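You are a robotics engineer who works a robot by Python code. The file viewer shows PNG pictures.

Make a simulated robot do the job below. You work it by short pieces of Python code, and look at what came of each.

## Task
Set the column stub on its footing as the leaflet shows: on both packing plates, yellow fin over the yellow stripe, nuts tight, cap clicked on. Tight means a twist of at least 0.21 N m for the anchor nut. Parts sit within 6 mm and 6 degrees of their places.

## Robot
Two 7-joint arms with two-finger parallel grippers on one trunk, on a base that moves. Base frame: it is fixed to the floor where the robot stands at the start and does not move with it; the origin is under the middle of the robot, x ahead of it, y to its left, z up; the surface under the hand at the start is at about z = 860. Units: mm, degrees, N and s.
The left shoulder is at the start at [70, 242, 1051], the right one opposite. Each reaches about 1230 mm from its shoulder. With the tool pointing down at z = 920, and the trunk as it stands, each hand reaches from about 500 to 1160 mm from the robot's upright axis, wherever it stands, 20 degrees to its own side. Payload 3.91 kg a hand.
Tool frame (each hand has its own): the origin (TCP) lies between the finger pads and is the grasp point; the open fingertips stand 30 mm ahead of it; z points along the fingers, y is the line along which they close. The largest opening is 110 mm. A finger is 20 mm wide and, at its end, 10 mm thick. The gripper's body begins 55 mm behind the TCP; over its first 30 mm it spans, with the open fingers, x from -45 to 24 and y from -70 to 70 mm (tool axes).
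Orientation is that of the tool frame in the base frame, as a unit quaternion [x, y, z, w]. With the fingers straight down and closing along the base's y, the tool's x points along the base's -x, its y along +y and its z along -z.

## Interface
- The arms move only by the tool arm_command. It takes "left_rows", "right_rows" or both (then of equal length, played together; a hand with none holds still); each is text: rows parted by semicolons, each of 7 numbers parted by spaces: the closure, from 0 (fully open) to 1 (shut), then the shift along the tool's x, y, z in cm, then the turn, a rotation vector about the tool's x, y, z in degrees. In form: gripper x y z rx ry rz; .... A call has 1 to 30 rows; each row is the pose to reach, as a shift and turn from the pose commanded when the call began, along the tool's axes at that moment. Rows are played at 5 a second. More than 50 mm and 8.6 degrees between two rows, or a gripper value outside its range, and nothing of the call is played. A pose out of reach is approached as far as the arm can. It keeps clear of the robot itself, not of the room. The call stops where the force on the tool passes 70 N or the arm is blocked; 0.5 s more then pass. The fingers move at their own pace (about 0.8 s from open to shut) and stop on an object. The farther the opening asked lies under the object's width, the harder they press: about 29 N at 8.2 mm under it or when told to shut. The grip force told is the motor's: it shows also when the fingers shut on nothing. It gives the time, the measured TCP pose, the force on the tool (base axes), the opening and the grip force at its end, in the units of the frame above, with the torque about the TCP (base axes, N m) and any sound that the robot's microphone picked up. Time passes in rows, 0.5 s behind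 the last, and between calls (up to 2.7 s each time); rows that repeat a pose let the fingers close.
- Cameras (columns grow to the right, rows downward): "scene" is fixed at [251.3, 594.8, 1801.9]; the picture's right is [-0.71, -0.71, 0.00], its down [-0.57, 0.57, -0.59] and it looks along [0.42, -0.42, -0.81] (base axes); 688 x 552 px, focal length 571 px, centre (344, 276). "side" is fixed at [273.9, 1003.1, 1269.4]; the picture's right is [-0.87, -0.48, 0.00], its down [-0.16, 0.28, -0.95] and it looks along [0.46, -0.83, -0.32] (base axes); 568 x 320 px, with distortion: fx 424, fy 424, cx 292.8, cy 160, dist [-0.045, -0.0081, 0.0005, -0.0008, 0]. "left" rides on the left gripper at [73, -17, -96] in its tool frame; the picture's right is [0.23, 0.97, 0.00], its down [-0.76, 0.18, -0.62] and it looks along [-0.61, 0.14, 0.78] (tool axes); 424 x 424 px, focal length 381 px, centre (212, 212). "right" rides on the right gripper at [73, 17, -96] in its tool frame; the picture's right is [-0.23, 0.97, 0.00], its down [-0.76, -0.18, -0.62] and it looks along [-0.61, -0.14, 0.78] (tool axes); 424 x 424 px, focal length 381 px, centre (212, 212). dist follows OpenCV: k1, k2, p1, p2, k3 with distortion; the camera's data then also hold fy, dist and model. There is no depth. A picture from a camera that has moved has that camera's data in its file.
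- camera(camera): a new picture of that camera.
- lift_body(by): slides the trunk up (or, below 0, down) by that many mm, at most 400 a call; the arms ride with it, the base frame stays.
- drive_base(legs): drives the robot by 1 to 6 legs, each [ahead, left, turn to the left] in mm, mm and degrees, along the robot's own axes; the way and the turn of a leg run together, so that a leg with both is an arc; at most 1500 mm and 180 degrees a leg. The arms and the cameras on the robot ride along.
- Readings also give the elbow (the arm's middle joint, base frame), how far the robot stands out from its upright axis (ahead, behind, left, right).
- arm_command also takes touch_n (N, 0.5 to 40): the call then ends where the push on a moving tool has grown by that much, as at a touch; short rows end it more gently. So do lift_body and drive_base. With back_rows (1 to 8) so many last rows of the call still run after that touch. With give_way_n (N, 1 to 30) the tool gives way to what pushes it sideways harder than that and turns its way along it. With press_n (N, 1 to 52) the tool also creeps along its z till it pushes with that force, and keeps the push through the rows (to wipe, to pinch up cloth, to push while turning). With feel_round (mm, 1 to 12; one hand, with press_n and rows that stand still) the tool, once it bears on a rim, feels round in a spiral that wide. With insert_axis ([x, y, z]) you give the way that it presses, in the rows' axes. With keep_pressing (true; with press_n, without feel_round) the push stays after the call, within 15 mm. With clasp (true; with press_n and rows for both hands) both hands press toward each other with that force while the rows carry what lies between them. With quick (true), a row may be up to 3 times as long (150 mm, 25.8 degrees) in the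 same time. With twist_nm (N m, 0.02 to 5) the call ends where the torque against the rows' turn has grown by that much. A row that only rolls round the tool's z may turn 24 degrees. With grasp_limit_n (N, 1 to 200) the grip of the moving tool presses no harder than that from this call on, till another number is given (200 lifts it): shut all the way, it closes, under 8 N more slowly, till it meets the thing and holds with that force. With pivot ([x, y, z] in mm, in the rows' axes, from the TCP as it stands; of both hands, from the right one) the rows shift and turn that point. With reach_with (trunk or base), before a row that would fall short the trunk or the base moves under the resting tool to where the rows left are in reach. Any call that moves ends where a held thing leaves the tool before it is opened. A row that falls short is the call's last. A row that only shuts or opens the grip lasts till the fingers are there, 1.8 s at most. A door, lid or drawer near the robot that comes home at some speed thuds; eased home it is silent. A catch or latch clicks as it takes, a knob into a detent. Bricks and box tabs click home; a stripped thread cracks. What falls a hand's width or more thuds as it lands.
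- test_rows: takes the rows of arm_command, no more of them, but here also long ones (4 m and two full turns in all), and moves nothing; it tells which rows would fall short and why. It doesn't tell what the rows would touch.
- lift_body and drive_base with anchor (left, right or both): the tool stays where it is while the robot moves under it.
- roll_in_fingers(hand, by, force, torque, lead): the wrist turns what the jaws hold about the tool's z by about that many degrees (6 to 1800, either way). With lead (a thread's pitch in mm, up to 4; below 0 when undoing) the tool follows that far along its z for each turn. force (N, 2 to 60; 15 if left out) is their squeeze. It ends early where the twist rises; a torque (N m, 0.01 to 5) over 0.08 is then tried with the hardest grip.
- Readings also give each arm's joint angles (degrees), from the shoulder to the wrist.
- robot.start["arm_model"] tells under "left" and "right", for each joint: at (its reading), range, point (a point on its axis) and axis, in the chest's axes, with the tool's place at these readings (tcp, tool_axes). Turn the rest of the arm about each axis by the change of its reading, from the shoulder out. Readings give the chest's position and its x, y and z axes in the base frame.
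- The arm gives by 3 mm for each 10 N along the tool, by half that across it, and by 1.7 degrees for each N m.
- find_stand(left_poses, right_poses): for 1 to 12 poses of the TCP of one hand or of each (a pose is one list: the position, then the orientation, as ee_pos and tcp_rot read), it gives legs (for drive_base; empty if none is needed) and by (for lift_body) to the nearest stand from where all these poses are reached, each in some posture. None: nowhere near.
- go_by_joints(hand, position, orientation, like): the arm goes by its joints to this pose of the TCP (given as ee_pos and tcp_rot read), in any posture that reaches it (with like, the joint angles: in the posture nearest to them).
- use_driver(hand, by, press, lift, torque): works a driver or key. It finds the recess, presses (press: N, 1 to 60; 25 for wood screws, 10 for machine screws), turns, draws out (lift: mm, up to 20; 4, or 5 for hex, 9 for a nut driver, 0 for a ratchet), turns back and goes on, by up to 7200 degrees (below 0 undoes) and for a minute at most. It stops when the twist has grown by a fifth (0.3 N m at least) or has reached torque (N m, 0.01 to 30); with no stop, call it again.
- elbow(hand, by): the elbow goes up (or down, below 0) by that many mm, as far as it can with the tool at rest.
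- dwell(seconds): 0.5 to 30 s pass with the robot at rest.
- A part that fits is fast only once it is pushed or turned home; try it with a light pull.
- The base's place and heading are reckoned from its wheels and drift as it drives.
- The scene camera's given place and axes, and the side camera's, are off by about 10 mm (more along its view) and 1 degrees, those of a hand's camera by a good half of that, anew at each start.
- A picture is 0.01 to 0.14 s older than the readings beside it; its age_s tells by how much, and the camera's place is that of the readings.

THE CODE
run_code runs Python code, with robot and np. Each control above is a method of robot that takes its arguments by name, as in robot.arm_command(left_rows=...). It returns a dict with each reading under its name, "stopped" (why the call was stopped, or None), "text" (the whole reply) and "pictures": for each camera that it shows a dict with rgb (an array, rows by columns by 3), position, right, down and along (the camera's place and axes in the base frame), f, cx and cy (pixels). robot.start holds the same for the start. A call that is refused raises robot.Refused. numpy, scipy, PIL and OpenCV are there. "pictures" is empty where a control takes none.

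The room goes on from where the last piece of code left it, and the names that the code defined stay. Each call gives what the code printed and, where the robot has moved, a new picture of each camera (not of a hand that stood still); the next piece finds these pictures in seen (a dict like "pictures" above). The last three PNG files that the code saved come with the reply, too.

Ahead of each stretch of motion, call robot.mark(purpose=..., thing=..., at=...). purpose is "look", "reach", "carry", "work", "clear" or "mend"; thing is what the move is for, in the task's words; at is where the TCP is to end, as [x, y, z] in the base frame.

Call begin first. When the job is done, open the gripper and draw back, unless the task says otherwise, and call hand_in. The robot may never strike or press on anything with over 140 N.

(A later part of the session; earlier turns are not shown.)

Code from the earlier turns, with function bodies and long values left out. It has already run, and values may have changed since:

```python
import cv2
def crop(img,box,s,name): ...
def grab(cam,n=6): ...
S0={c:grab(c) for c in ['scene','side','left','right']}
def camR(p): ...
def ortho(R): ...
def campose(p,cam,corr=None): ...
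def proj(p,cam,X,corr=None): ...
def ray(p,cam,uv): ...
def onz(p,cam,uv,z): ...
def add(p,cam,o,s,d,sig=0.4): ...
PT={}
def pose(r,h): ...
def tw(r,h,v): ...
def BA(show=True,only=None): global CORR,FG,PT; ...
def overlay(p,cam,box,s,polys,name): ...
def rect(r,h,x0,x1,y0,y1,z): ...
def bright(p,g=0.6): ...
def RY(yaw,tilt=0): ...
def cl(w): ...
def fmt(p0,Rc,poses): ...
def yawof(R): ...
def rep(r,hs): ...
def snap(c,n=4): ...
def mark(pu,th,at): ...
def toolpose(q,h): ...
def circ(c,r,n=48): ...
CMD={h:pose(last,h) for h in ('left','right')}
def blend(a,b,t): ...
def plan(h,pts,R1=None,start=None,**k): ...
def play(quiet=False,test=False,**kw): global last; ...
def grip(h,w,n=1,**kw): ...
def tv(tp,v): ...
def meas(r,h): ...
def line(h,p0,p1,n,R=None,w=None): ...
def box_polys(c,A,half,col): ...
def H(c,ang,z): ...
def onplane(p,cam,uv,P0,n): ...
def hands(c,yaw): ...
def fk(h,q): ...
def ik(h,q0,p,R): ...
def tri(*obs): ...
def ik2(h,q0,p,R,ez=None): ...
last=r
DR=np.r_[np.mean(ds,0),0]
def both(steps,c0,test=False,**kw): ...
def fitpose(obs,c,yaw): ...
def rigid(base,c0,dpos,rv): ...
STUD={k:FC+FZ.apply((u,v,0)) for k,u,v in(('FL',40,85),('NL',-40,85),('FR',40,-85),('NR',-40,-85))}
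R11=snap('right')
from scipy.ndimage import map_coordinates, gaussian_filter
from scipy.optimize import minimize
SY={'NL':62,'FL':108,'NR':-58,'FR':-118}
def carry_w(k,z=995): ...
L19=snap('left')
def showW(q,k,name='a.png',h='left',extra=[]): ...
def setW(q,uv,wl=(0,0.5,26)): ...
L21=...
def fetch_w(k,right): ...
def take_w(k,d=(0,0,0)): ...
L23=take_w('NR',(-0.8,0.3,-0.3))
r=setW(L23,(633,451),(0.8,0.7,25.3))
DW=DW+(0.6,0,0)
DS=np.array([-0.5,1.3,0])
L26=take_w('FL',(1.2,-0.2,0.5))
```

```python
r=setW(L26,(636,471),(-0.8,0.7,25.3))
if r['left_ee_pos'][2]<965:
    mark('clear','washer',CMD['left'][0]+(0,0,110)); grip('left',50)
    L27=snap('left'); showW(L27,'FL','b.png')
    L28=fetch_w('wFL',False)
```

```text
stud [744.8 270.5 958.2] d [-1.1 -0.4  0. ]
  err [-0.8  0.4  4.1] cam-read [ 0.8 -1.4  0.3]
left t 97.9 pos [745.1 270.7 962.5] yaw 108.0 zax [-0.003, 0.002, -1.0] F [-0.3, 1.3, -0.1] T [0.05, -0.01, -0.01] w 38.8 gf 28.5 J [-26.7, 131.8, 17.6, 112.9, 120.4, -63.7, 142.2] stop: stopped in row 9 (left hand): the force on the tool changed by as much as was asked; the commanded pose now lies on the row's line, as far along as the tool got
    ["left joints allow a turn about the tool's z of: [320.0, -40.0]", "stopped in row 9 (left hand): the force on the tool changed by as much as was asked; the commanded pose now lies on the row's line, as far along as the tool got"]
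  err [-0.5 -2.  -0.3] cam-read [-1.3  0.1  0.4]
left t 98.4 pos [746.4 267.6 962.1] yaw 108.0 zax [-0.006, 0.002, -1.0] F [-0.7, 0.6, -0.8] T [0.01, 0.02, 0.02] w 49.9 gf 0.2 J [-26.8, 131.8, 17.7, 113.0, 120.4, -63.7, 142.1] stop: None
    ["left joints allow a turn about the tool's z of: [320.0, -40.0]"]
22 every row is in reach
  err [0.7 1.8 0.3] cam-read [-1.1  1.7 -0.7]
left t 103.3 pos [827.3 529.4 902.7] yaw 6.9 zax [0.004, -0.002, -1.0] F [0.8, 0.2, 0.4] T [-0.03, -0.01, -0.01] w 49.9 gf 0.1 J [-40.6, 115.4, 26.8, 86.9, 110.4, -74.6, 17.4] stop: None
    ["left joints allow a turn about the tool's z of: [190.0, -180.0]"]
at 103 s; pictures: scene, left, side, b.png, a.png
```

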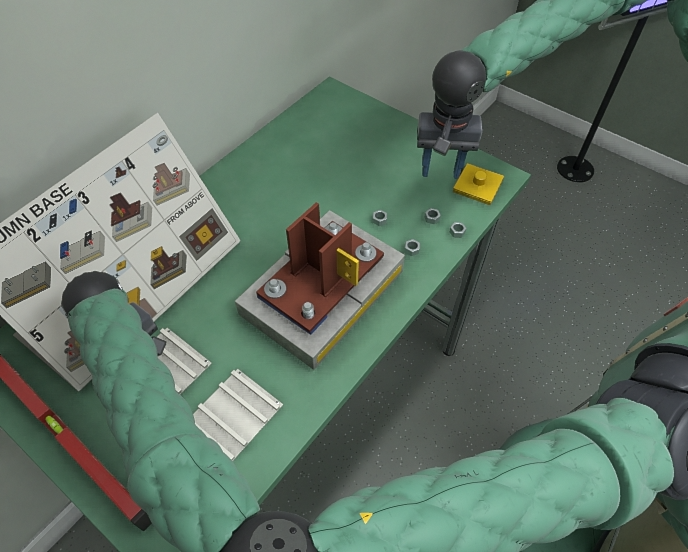

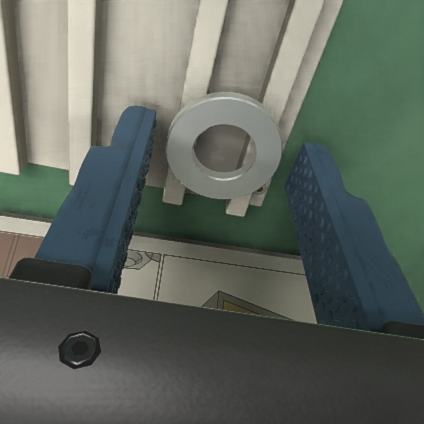

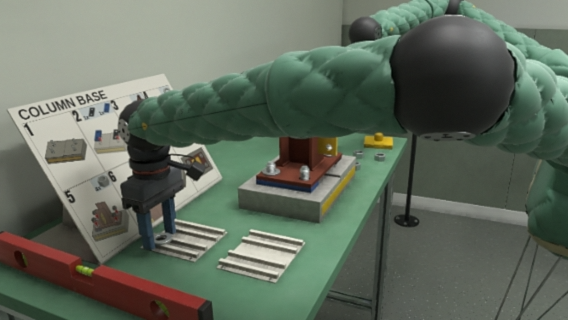

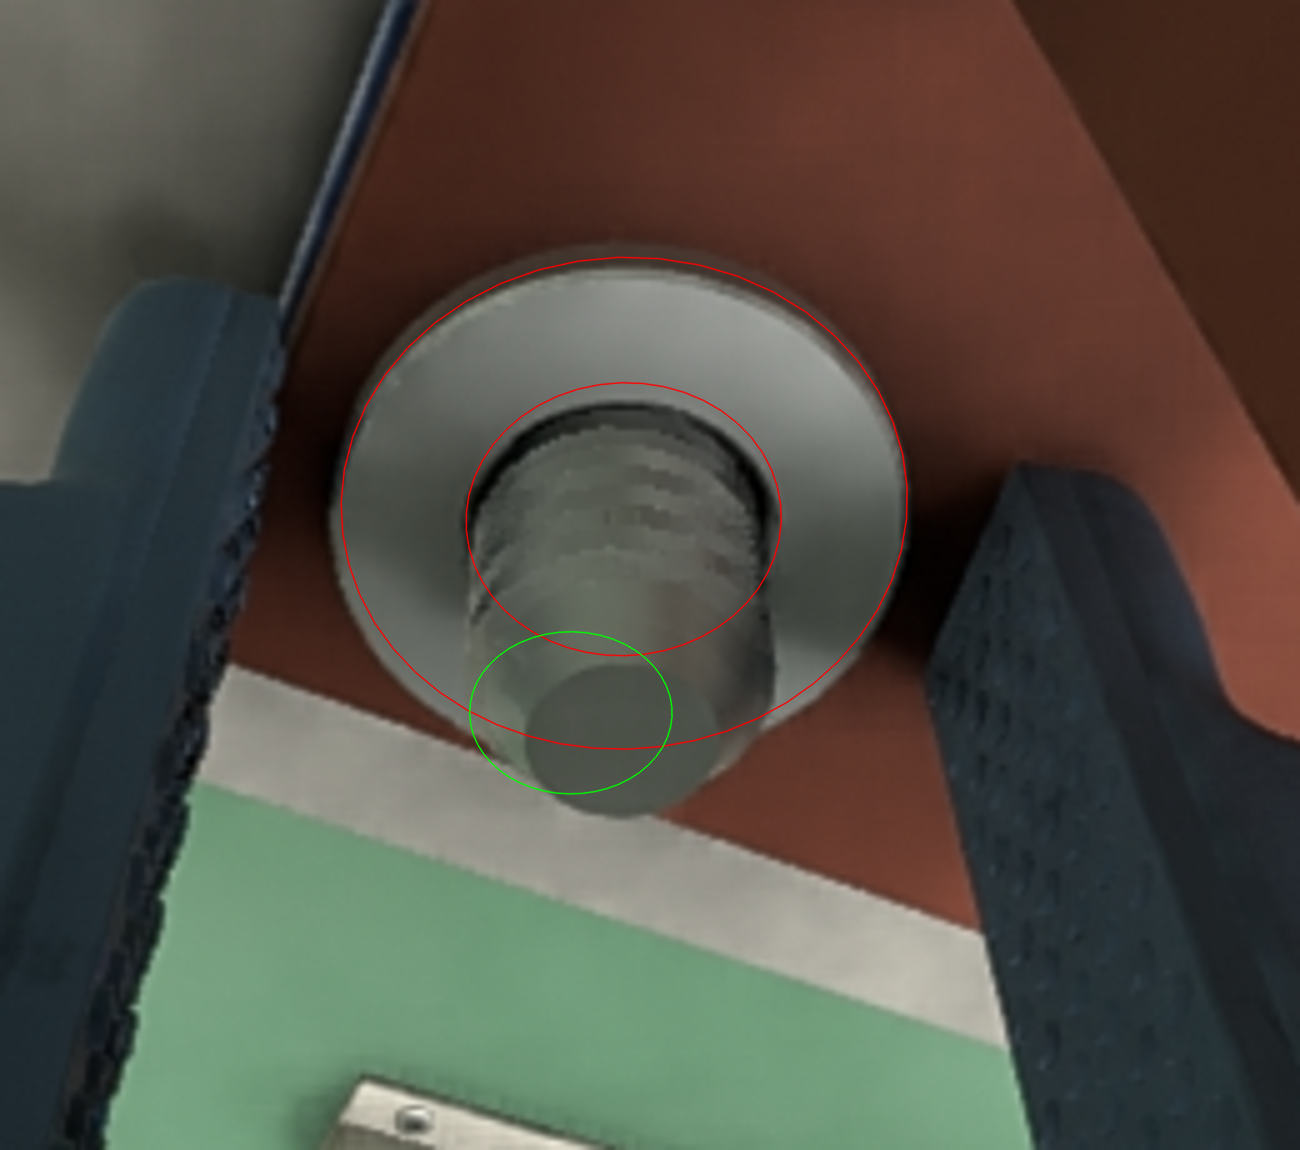

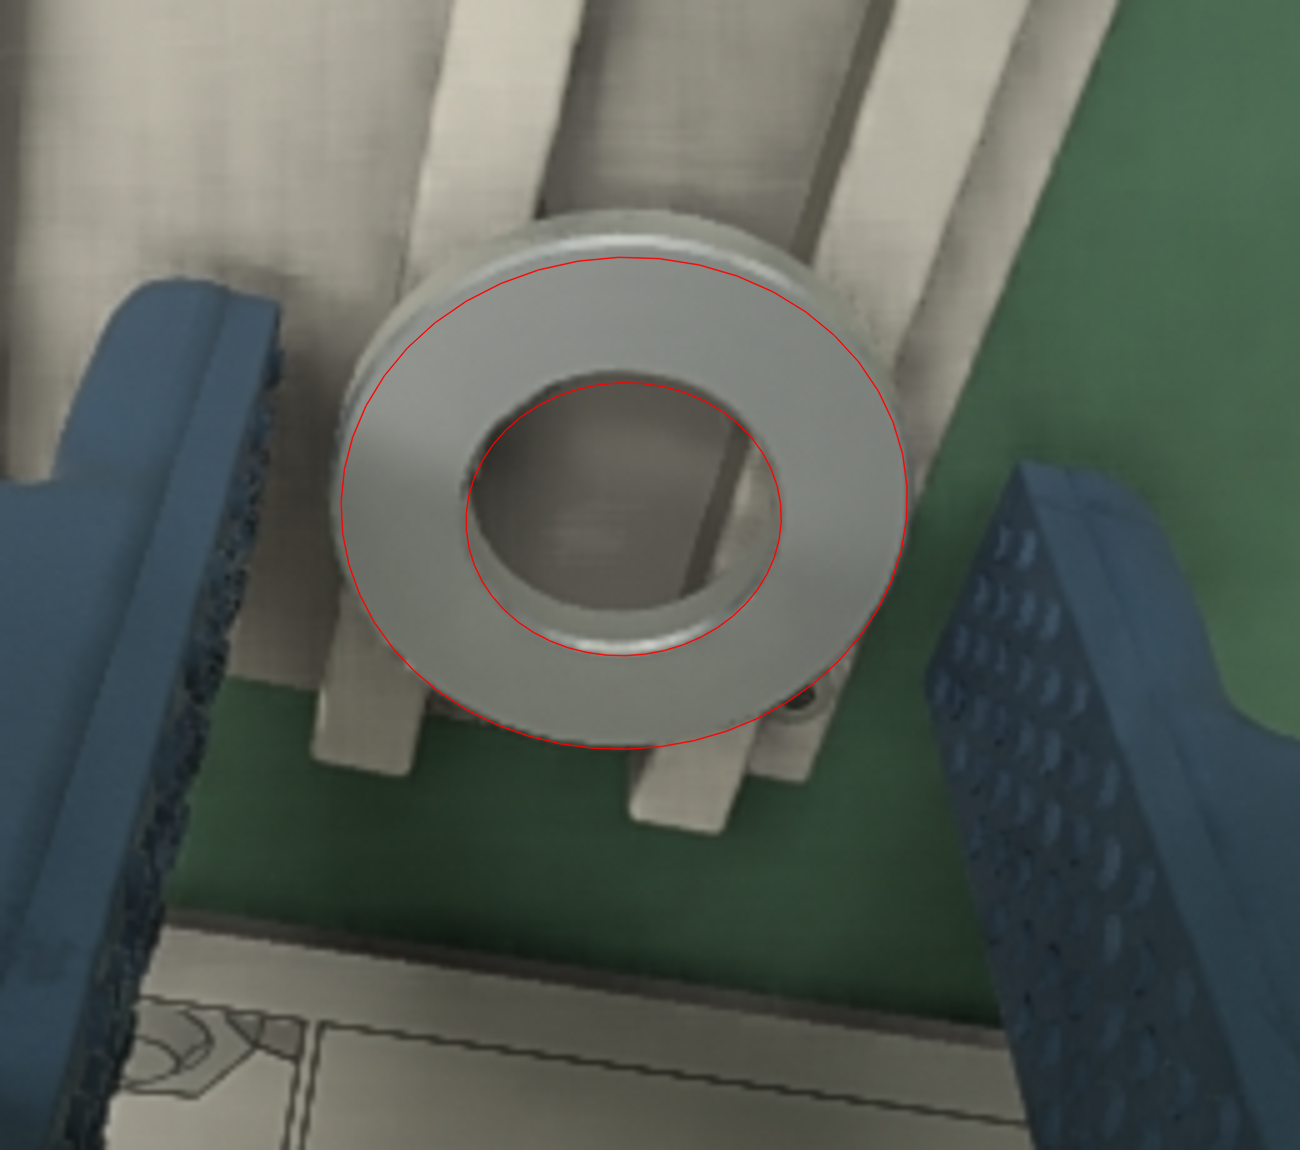

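```python
SY['NL']=64; DS=np.array([-1.5,1.0,0])
L29=take_w('NL',(-0.5,-0.3,0))
```

```text
err [ 0.8  0.7 -1.3] cam-read [ 0.4  1.5 -0.4]
left t 104.5 pos [826.4 528.6 901. ] yaw 6.9 zax [0.006, -0.002, -1.0] F [0.1, 0.4, -0.2] T [-0.01, 0.03, 0.01] w 38.7 gf 28.7 J [-40.5, 115.3, 26.7, 87.2, 110.1, -74.4, 17.6] stop: None
    ["left joints allow a turn about the tool's z of: [190.0, -180.0]"]
14 every row is in reach
  err [-1.8 -0.5 -0.3] cam-read [-0.2  1.5  2.2]
left t 107.7 pos [665.3 259.2 992.6] yaw 64.1 zax [-0.0, 0.004, -1.0] F [0.6, -0.9, 0.4] T [-0.01, -0.03, 0.0] w 38.7 gf 29.1 J [-19.5, 121.2, 21.6, 122.7, 114.3, -74.0, 106.5] stop: None
    ["left joints allow a turn about the tool's z of: [280.0, -80.0]"]
at 108 s; pictures: scene, left, side, a.png
```

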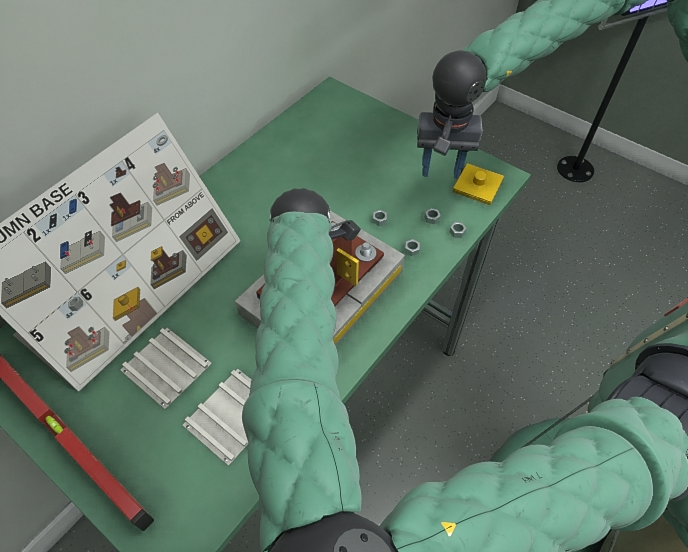

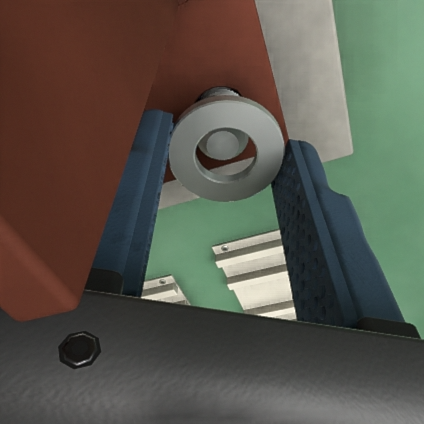

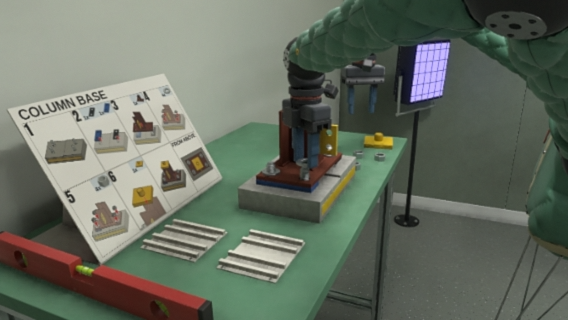

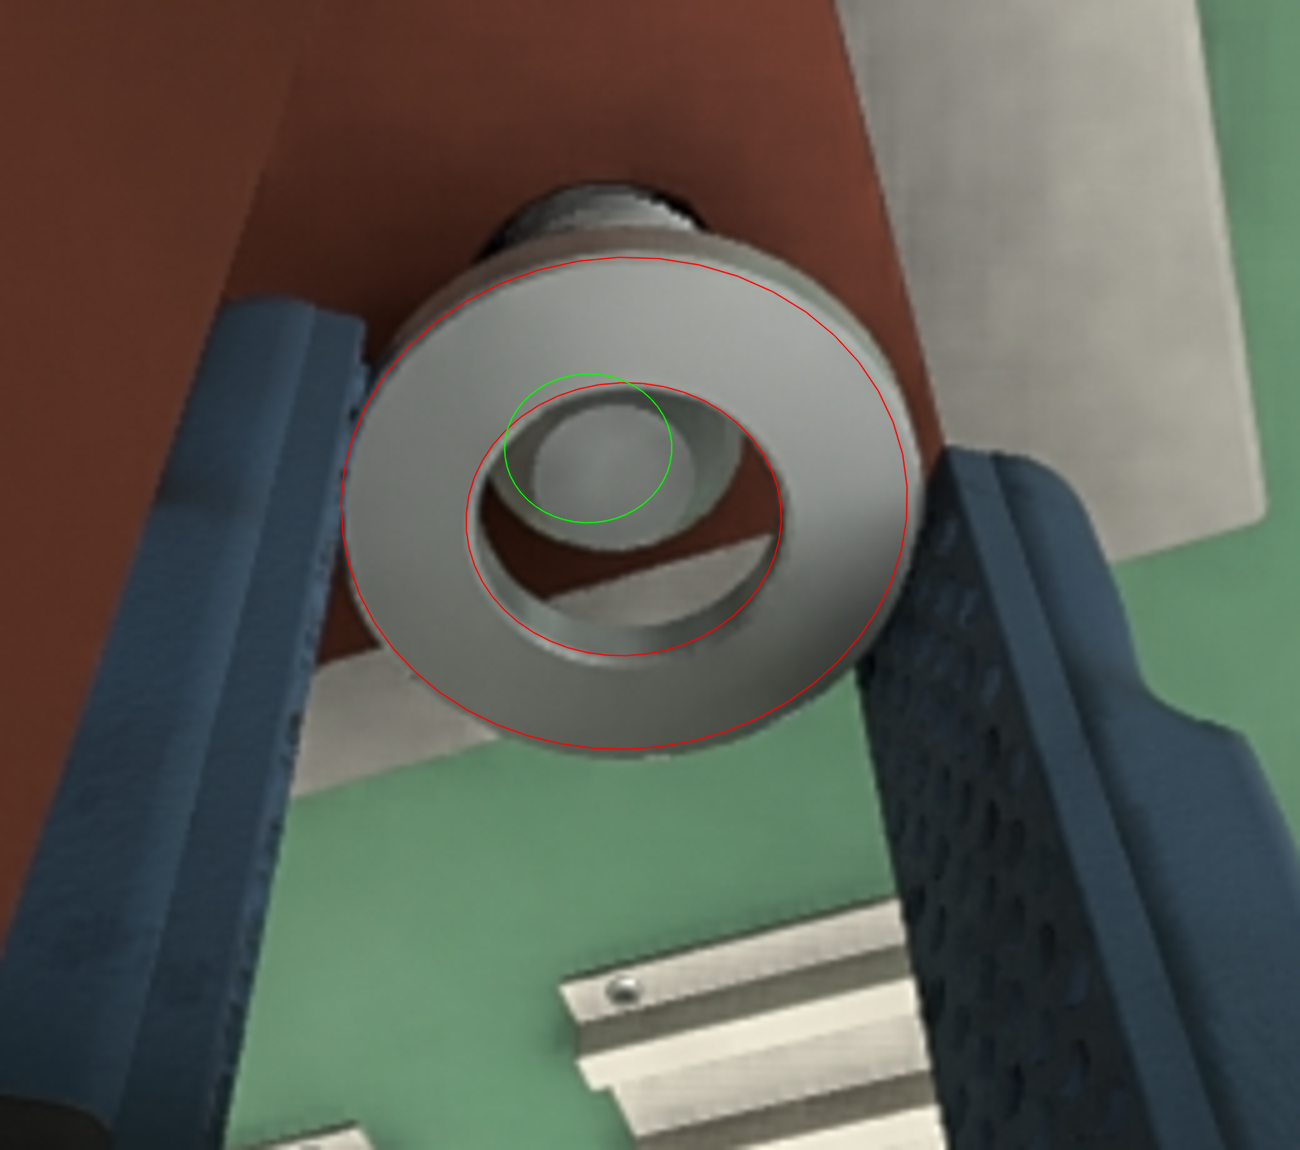

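```python
r=setW(L29,(614,478),(0,0.8,25))
if r['left_ee_pos'][2]<965:
    mark('clear','washer',CMD['left'][0]+(0,0,110)); grip('left',50)
    L30=snap('left'); showW(L30,'NL','b.png')
def hexa(c,yaw,af=30):
    # yaw: that of a hand whose closing axis is square to two flats
    t=np.radians(yaw+np.arange(6)*60); return np.array(c)+np.c_[np.cos(t),np.sin(t),0*t]*af/np.sqrt(3)
def rectify(q,cam,c,half=28,res=0.2):
    g=np.arange(-half,half,res); X,Y=np.meshgrid(g,g); W=np.c_[c[0]-Y.ravel(),c[1]-X.ravel(),np.full(X.size,c[2])]
    uv=proj(q,cam,W).reshape(len(g),len(g),2).astype(np.float32)-0.5
    return cv2.remap(q['rgb'],uv[...,0],uv[...,1],cv2.INTER_CUBIC)
def hexscore(q,cam,c,yaw,g=None,dr=0.8):
    g=q['rgb'][...,0].astype(float) if g is None else g
    out=[]
    for af in (30-2*dr,30+2*dr):
        V=hexa(c,yaw,af); W=np.concatenate([V+(np.roll(V,-1,0)-V)*t for t in np.linspace(0.05,0.95,9)])
        uv=proj(q,cam,W)-0.5; out.append(map_coordinates(g,[uv[:,1],uv[:,0]],order=1,mode='nearest'))
    return (out[0]-out[1]).mean()
def fithex(q,cam,c,dr=0.8):
    g=q['rgb'][...,0].astype(float); best=None
    for y0 in (0,20,40):
        s=minimize(lambda x:-hexscore(q,cam,c+(x[0],x[1],0),x[2]*4,g,dr),[0,0,y0/4],method='Nelder-Mead',options=dict(initial_simplex=np.array([0,0,y0/4])+np.r_[[[0,0,0]],np.eye(3)*1.5]))
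        if best is None or s.fun<best.fun: best=s
    return c+(best.x[0],best.x[1],0),(best.x[2]*4)%60,-best.fun
for k in ('N1','N2','N3','N4'):
    for q,cam,d in ((S0['scene'],'scene',0),(S0['right'],'right',0),(R11,'right',DR),(L23,'left',DR),(L19,'left',DR),(L21,'left',DR)):
        uv=proj(q,cam,PT[k]+d)
        if cam=='scene' or (10<uv[0]<414 and 10<uv[1]<285):
            c,y,s=fithex(q,cam,PT[k]+d,1.5 if cam=='scene' else 1); print(k,cam,c,round(y,1),round(s))
```

```text
stud [665.6 263.1 958.2] d [1.2 2.  0. ]
  err [ 0.4 -0.7 17. ] cam-read [-0.8  1.2  0.1]
left t 109.6 pos [668.6 260.9 975.4] yaw 64.0 zax [-0.002, 0.003, -1.0] F [-1.8, -1.6, -1.4] T [-0.03, 0.05, -0.01] w 38.7 gf 29.2 J [-20.9, 121.1, 21.0, 122.8, 113.1, -72.5, 106.5] stop: stopped in row 7 (left hand): the force on the tool changed by as much as was asked; the commanded pose now lies on the row's line, as far along as the tool got
    ["left joints allow a turn about the tool's z of: [280.0, -80.0]", "stopped in row 7 (left hand): the force on the tool changed by as much as was asked; the commanded pose now lies on the row's line, as far along as the tool got"]
N1 scene [764.7 -36.6 876.8] 12.1 50
N1 right [766.  -37.5 876.8] 10.7 60
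N1 left [765.5 -34.6 876.8] 11.4 66
N1 left [766.  -38.  876.8] 10.1 68
N1 left [765.8 -37.2 876.8] 8.8 79
N2 scene [662.1 -24.6 876.8] 7.2 60
N2 left [662.8 -22.6 876.8] 10.2 80
N2 left [662.3 -26.1 876.8] 7.6 19
N3 scene [ 687.9 -120.   876.8] 26.2 57
N3 right [ 687.4 -117.7  876.8] 28.5 72
N3 left [ 688.8 -118.5  876.8] 28.7 56
N4 scene [ 625.2 -128.3  876.8] 41.2 58
N4 right [ 624.  -125.2  876.8] 38.9 75
at 110 s; pictures: scene, left, side
```

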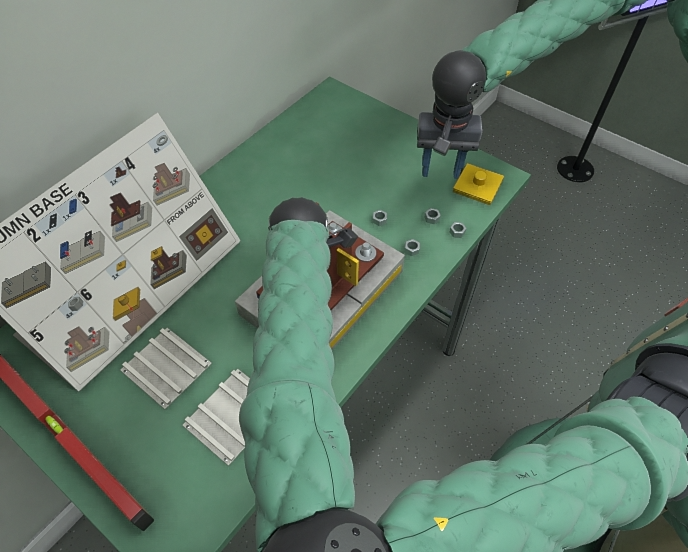

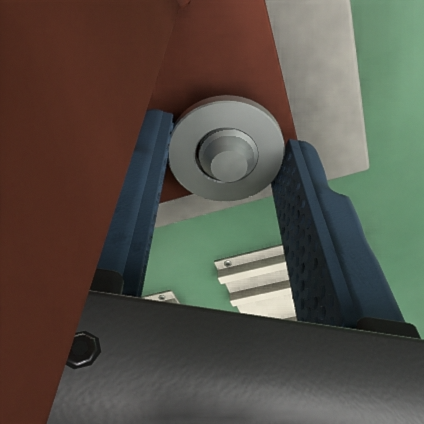

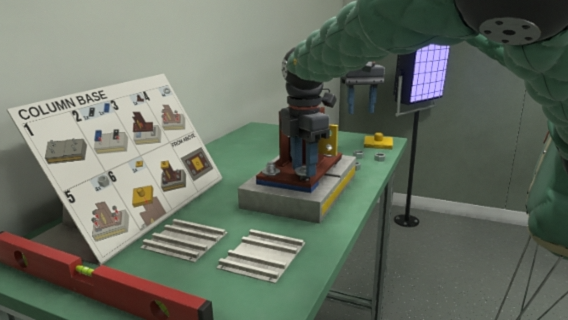

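```python
p=CMD['left'][0]+(-0.6,-0.6,0); R=CMD['left'][1]
r=play(left=[(1,p+(0,0,-1),R)]+line('left',p+(0,0,-1),(p[0],p[1],958.5),4,R),touch_n=6)
CMD['left']=(np.array([p[0],p[1],CMD['left'][0][2]]),R)
if r['left_ee_pos'][2]<965:
    mark('clear','washer',CMD['left'][0]+(0,0,110)); grip('left',50)
L30=snap('left'); showW(L30,'NL','b.png')
```

```text
err [0.4 0.5 3.7] cam-read [-1.  -0.8  1.1]
left t 111.4 pos [668.1 262.5 961.7] yaw 64.0 zax [-0.002, 0.003, -1.0] F [-2.7, -0.2, -0.4] T [0.02, 0.05, 0.04] w 38.7 gf 28.8 J [-21.8, 121.1, 20.5, 123.1, 112.1, -71.2, 106.9] stop: stopped in row 5 (left hand): the force on the tool changed by as much as was asked; the commanded pose now lies on the row's line, as far along as the tool got
    ["left joints allow a turn about the tool's z of: [280.0, -80.0]", "stopped in row 5 (left hand): the force on the tool changed by as much as was asked; the commanded pose now lies on the row's line, as far along as the tool got"]
  err [ 1.7  0.6 -0.8] cam-read [-0.1  0.9 -0.4]
left t 111.9 pos [668.9 261.8 961.6] yaw 64.0 zax [-0.003, 0.001, -1.0] F [-0.4, 1.2, 0.1] T [-0.03, -0.03, -0.04] w 49.9 gf 0.0 J [-21.9, 121.1, 20.5, 123.1, 112.2, -71.2, 106.8] stop: None
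    ["left joints allow a turn about the tool's z of: [280.0, -80.0]"]
at 112 s; pictures: scene, left, side, b.png
```

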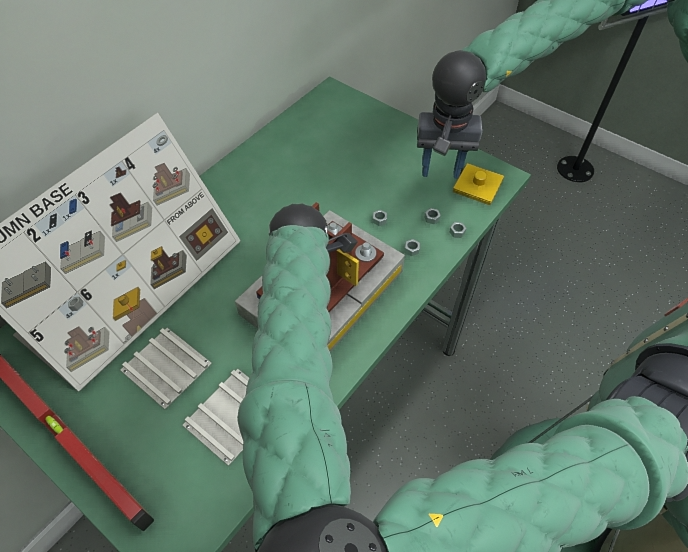

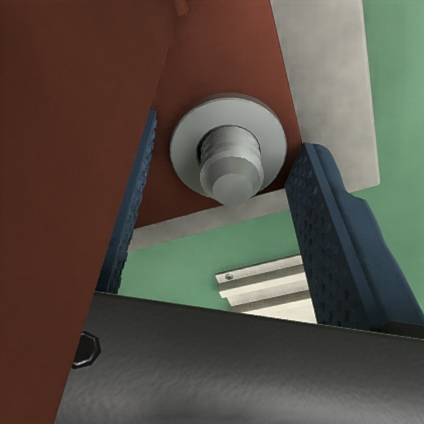

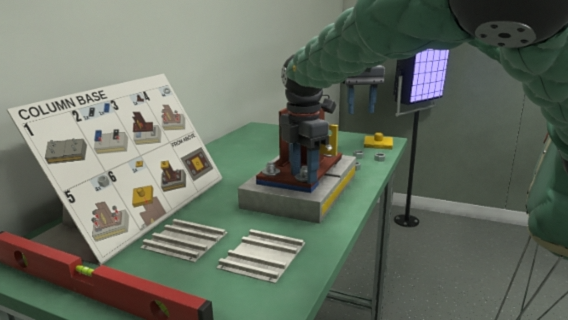

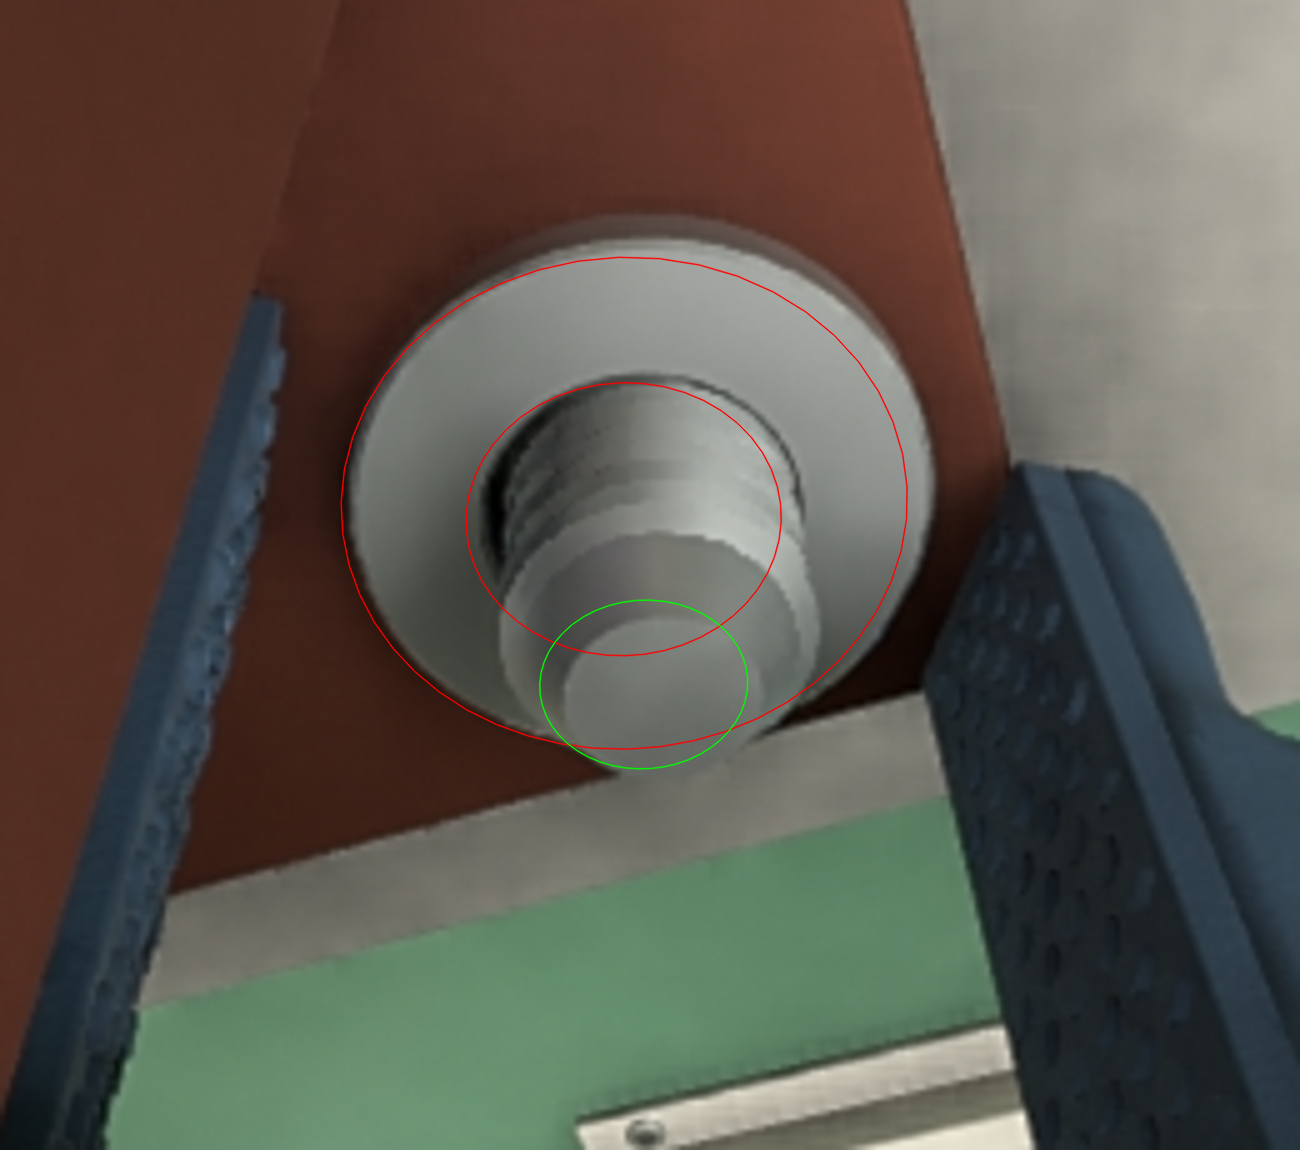

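```python
p=CMD['left'][0]
plL=plan('left',[(p[0],p[1],1060),(590,350,1090)],RY(20),w=46,rad=35,rspan=(0.4,1),gspan=(0.4,1))
n=np.array([687.6,-117.8,899])
plR=plan('right',[n],RY(-31.5),w=46,acc=9,rspan=(0,0.7))
play(left=plL,right=plR,test=True)
mark('reach','anchor nut',n)
play(left=plL,right=plR)
R12=snap('right'); tp=toolpose(R12,'right')
c,y,s=fithex(R12,'right',np.array([n[0],n[1],876.8]),0.7); print(c,y,s,tp[0],yawof(tp[1]),tp[1].inv().apply(c-tp[0]))
overlay(R12,'right',(80,50,340,280),5,[(hexa(c,y),(255,0,0)),(circ(c,10),(255,0,0))],'a.png')
```

```text
12 every row is in reach
  err [ 0.3 -0.1  1.5] cam-read [-1.1  0.3  0.3]
  err [-0.6  0.4 -0.1] cam-read [0.4 0.1 0.2]
left t 114.7 pos [ 590.8  349.7 1091.3] yaw 19.8 zax [0.003, -0.006, -1.0] F [-0.5, -0.9, -0.5] T [0.0, -0.02, 0.02] w 47.0 gf 0.0 J [1.2, 102.8, 20.5, 123.0, 112.6, -99.9, 58.9] stop: None
right t 114.7 pos [ 686.8 -117.4  898.8] yaw -31.7 zax [0.001, -0.004, -1.0] F [0.4, 0.5, -0.2] T [-0.01, 0.01, -0.01] w 45.9 gf 0.0 J [109.8, 25.9, -106.5, 115.0, -77.2, 75.9, -65.2] stop: None
    ["left joints allow a turn about the tool's z of: [230.0, -140.0]", "right joints allow a turn about the tool's z of: [270.0, -100.0]"]
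[ 687.  -117.6  876.8] 27.391082170307605 49.07859833012118 [ 687.2 -117.3  899. ] -31.81456653378646 [ 0.1 -0.3 22.2]
at 115 s; pictures: scene, right, left, side, a.png
```

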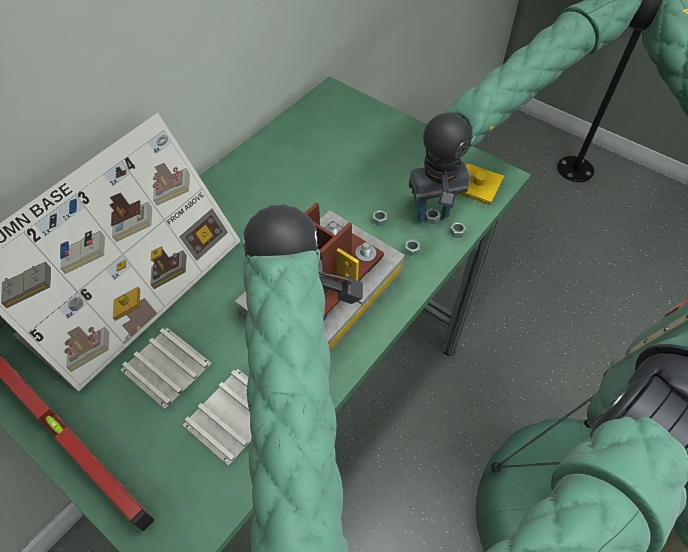

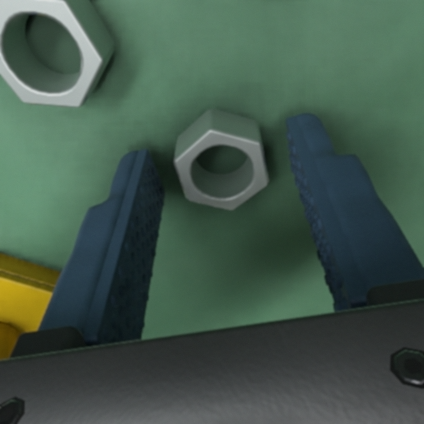

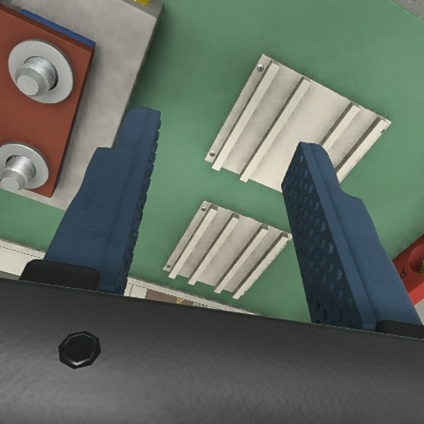

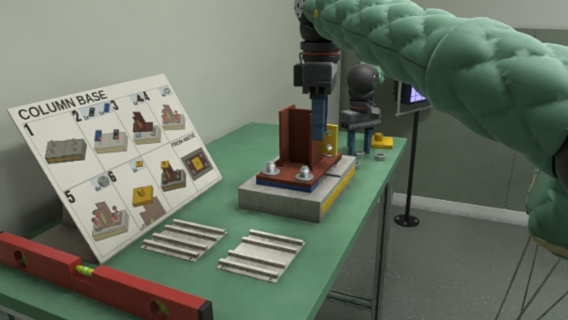

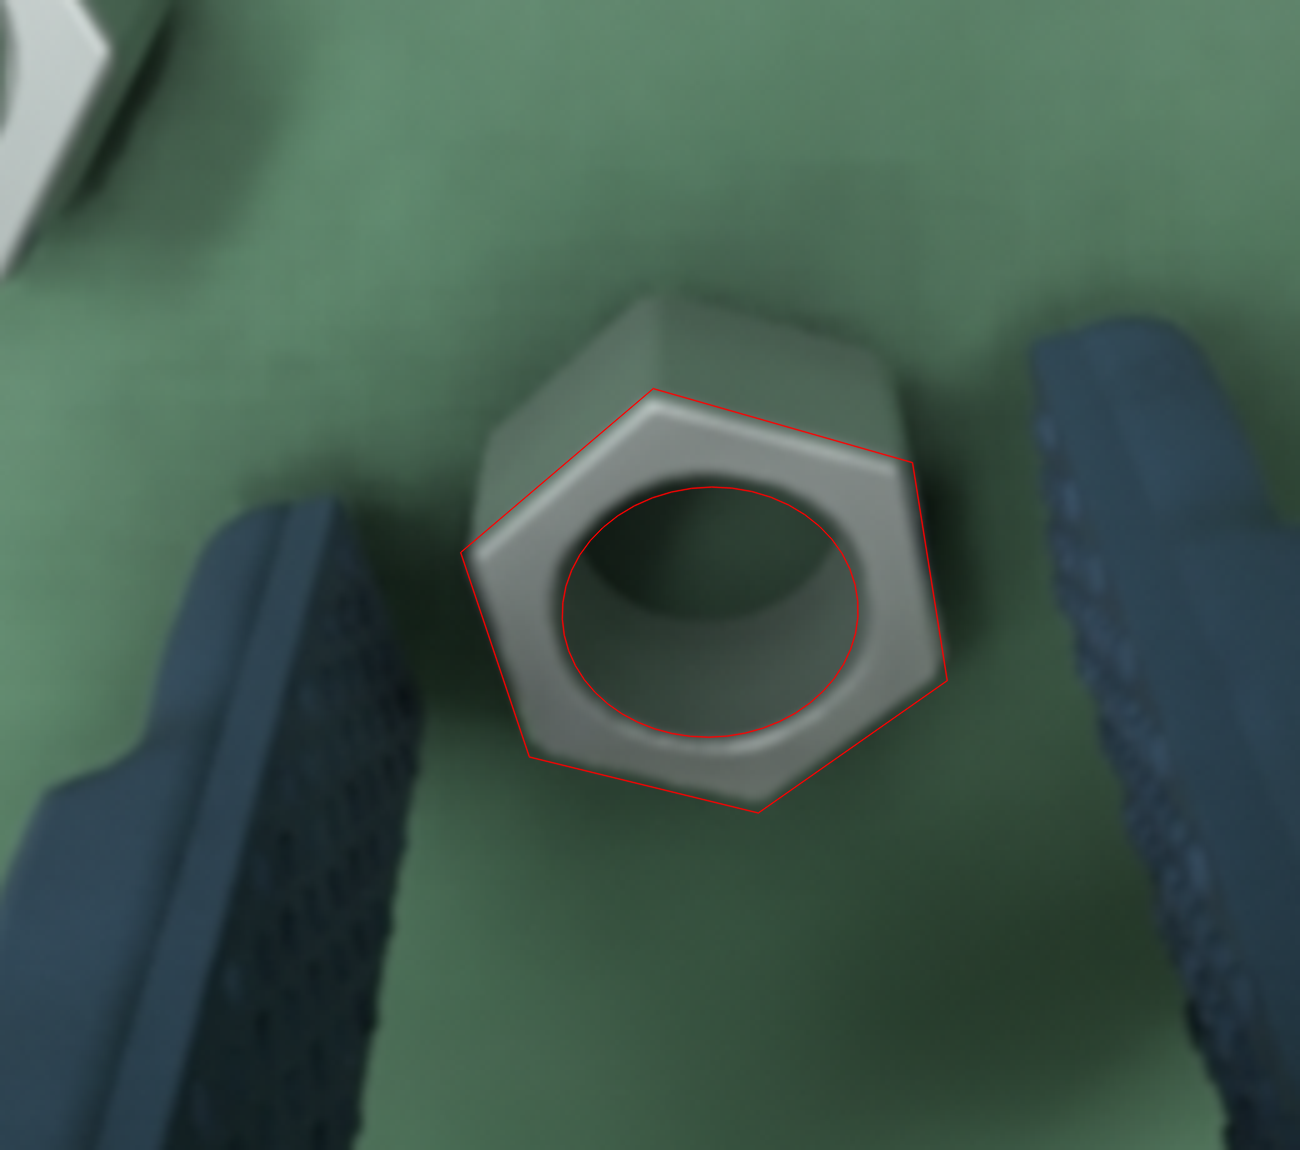

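```python
grip('right',0)
def carry_n(h,k,yaw,z=1000,via=None):
    p=CMD[h][0]; s=STUD[k]+DS
    pl=plan(h,via or [p+(0,0,110),(s[0],s[1],1050),(s[0],s[1],z)],RY(yaw),rad=40,rspan=(0.1,0.8),wr=8.2,acc=12)
    play(test=True,**{h:pl}); mark('carry','anchor nut',(s[0],s[1],985)); play(**{h:pl})
def showN(q,h,k,name='a.png'):
    tp=toolpose(q,h); s=STUD[k]+DS
    c,y,sc=fithex(q,h,tv(tp,(0,0,22.5)),0.7); print('nut in tool',tp[1].inv().apply(c-tp[0]),'dyaw %.1f'%((y-yawof(tp[1])+30)%60-30),round(sc),'stud in tool',tp[1].inv().apply(s-tp[0]))
    overlay(q,h,(100,50,360,280),5,[(hexa(c,y),(255,0,0)),(circ(s,6.2),(0,255,0)),(circ(s-(0,0,22),20),(0,255,0)),(circ(s-(0,0,22),10),(0,255,255))],name)
DS=np.array([-0.3,1.0,0])
carry_n('right','FR',-48)
R13=snap('right'); showN(R13,'right','FR')
```

```text
err [-0.5 -0.1 -0.2] cam-read [-0.  -0.2  0.8]
right t 115.9 pos [ 687.  -117.7  898.4] yaw -31.2 zax [0.001, -0.004, -1.0] F [1.0, -0.4, -0.2] T [0.0, 0.01, 0.0] w 29.3 gf 28.7 J [109.7, 26.0, -106.5, 115.1, -77.3, 75.9, -65.6] stop: None
    ["right joints allow a turn about the tool's z of: [270.0, -100.0]"]
12 every row is in reach
  err [-0.2  0.5  1.6] cam-read [ 0.9  0.9 -1. ]
right t 118.8 pos [ 766.1  100.5 1002.1] yaw -47.8 zax [-0.003, 0.003, -1.0] F [-0.1, 0.0, -0.6] T [0.0, -0.02, 0.0] w 29.3 gf 29.5 J [112.7, 2.7, -101.3, 86.0, -66.7, 81.7, -54.6] stop: None
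    ["right joints allow a turn about the tool's z of: [240.0, -120.0]"]
nut in tool [-1.  -0.3 22.5] dyaw -1.1 26 stud in tool [-0.7 -0.8 42.9]
at 119 s; pictures: scene, right, side, a.png
```

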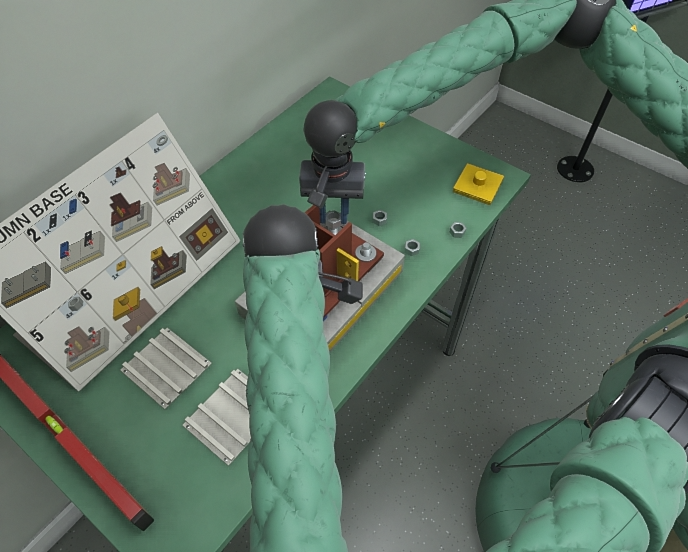

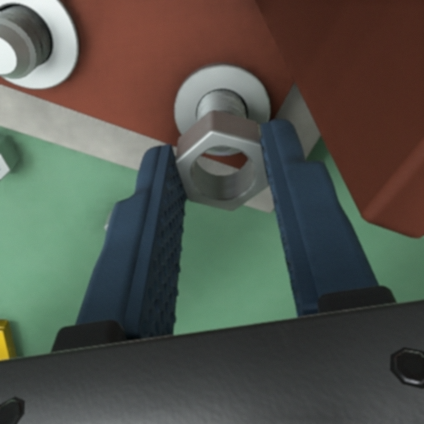

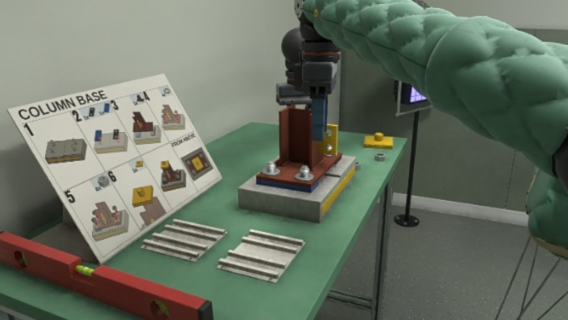

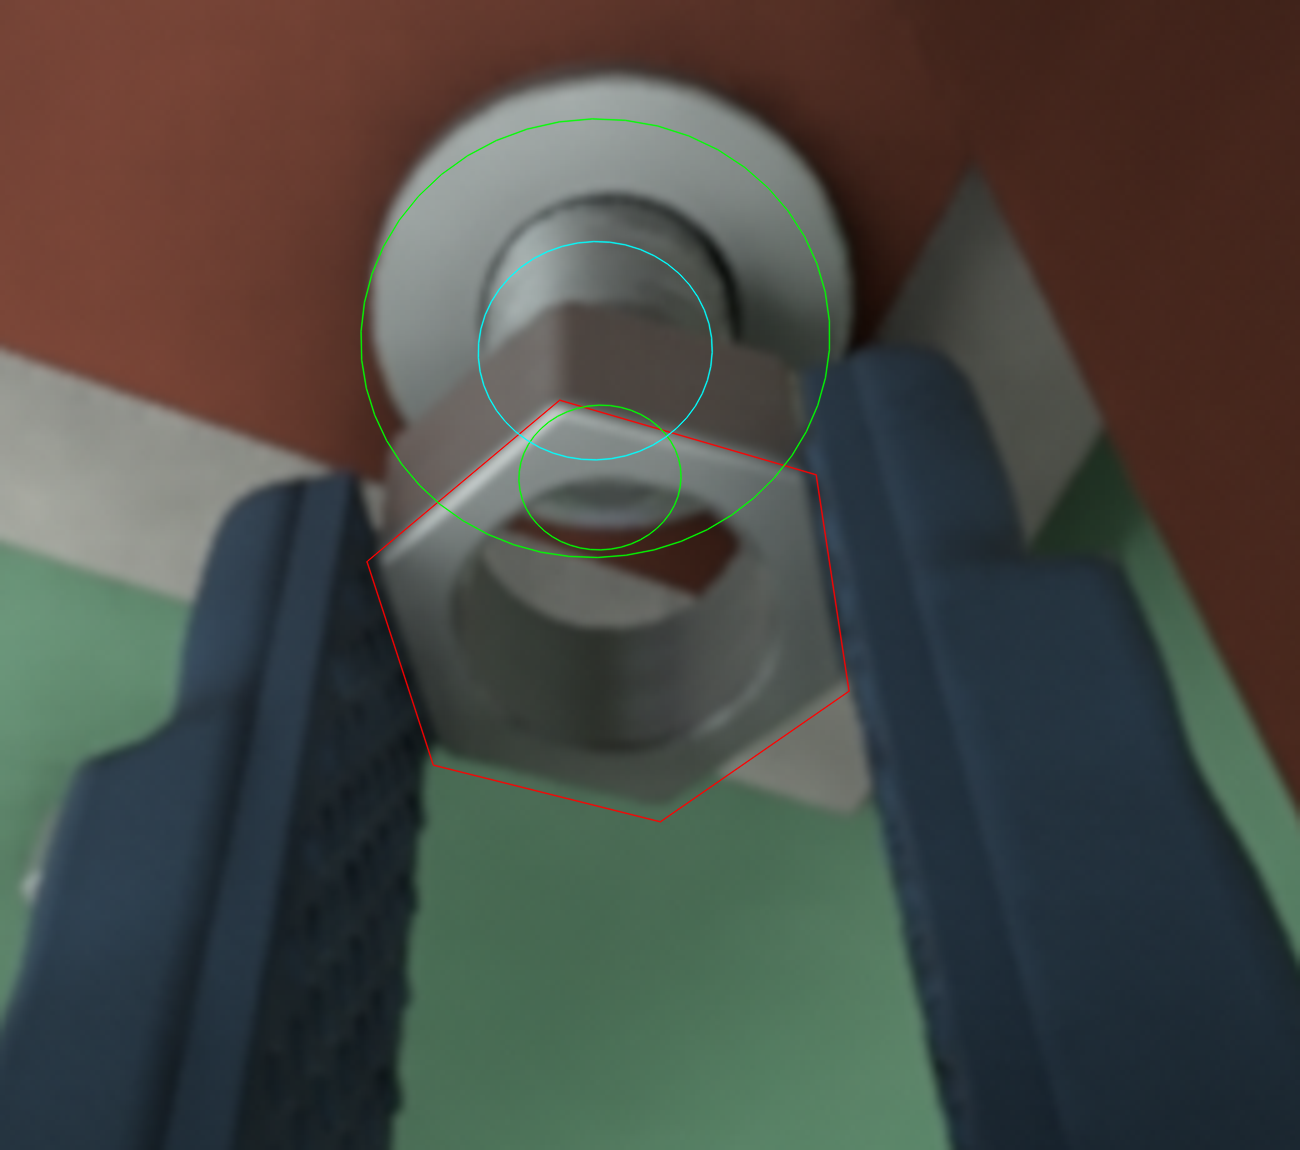

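```python
def setN(q,h,k,dpx,nl=(0,0,38),zend=972):
    tp=toolpose(q,h); s0=STUD[k]+DS-(0,0,22); s=onz(q,h,proj(q,h,s0)+np.array(dpx)/5,s0[2]); d=s-tv(tp,nl); d[2]=0; print('stud',s,'d',d)
    p=CMD[h][0]+d; R=CMD[h][1]
    r=play(touch_n=4,**{h:[(1,p+(0,0,-1),R),(1,p+(0,0,-3),R)]+line(h,p+(0,0,-3),(p[0],p[1],zend),9,R)})
    CMD[h]=(np.array([p[0],p[1],CMD[h][0][2]]),R); return r
r=setN(R13,'right','FR',(13,-40),(0,-0.1,38))
R14=snap('right'); showN(R14,'right','FR')
```

```text
stud [766.  104.2 936.2] d [-0.9  2.8  0. ]
  err [-0.2 -0.  16.4] cam-read [ 0.1 -0.9  1.1]
right t 120.7 pos [765.6 103.8 987.8] yaw -47.8 zax [-0.002, 0.005, -1.0] F [0.8, 0.9, -0.2] T [0.01, 0.02, 0.03] w 29.3 gf 28.8 J [112.0, 2.5, -101.6, 86.4, -67.3, 80.9, -54.1] stop: stopped in row 7 (right hand): the force on the tool changed by as much as was asked; the commanded pose now lies on the row's line, as far along as the tool got
    ["right joints allow a turn about the tool's z of: [250.0, -120.0]", "stopped in row 7 (right hand): the force on the tool changed by as much as was asked; the commanded pose now lies on the row's line, as far along as the tool got"]
nut in tool [-0.7 -0.4 22.5] dyaw -0.3 27 stud in tool [-2.6 -0.9 30.7]
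at 121 s; pictures: scene, right, side, a.png
```

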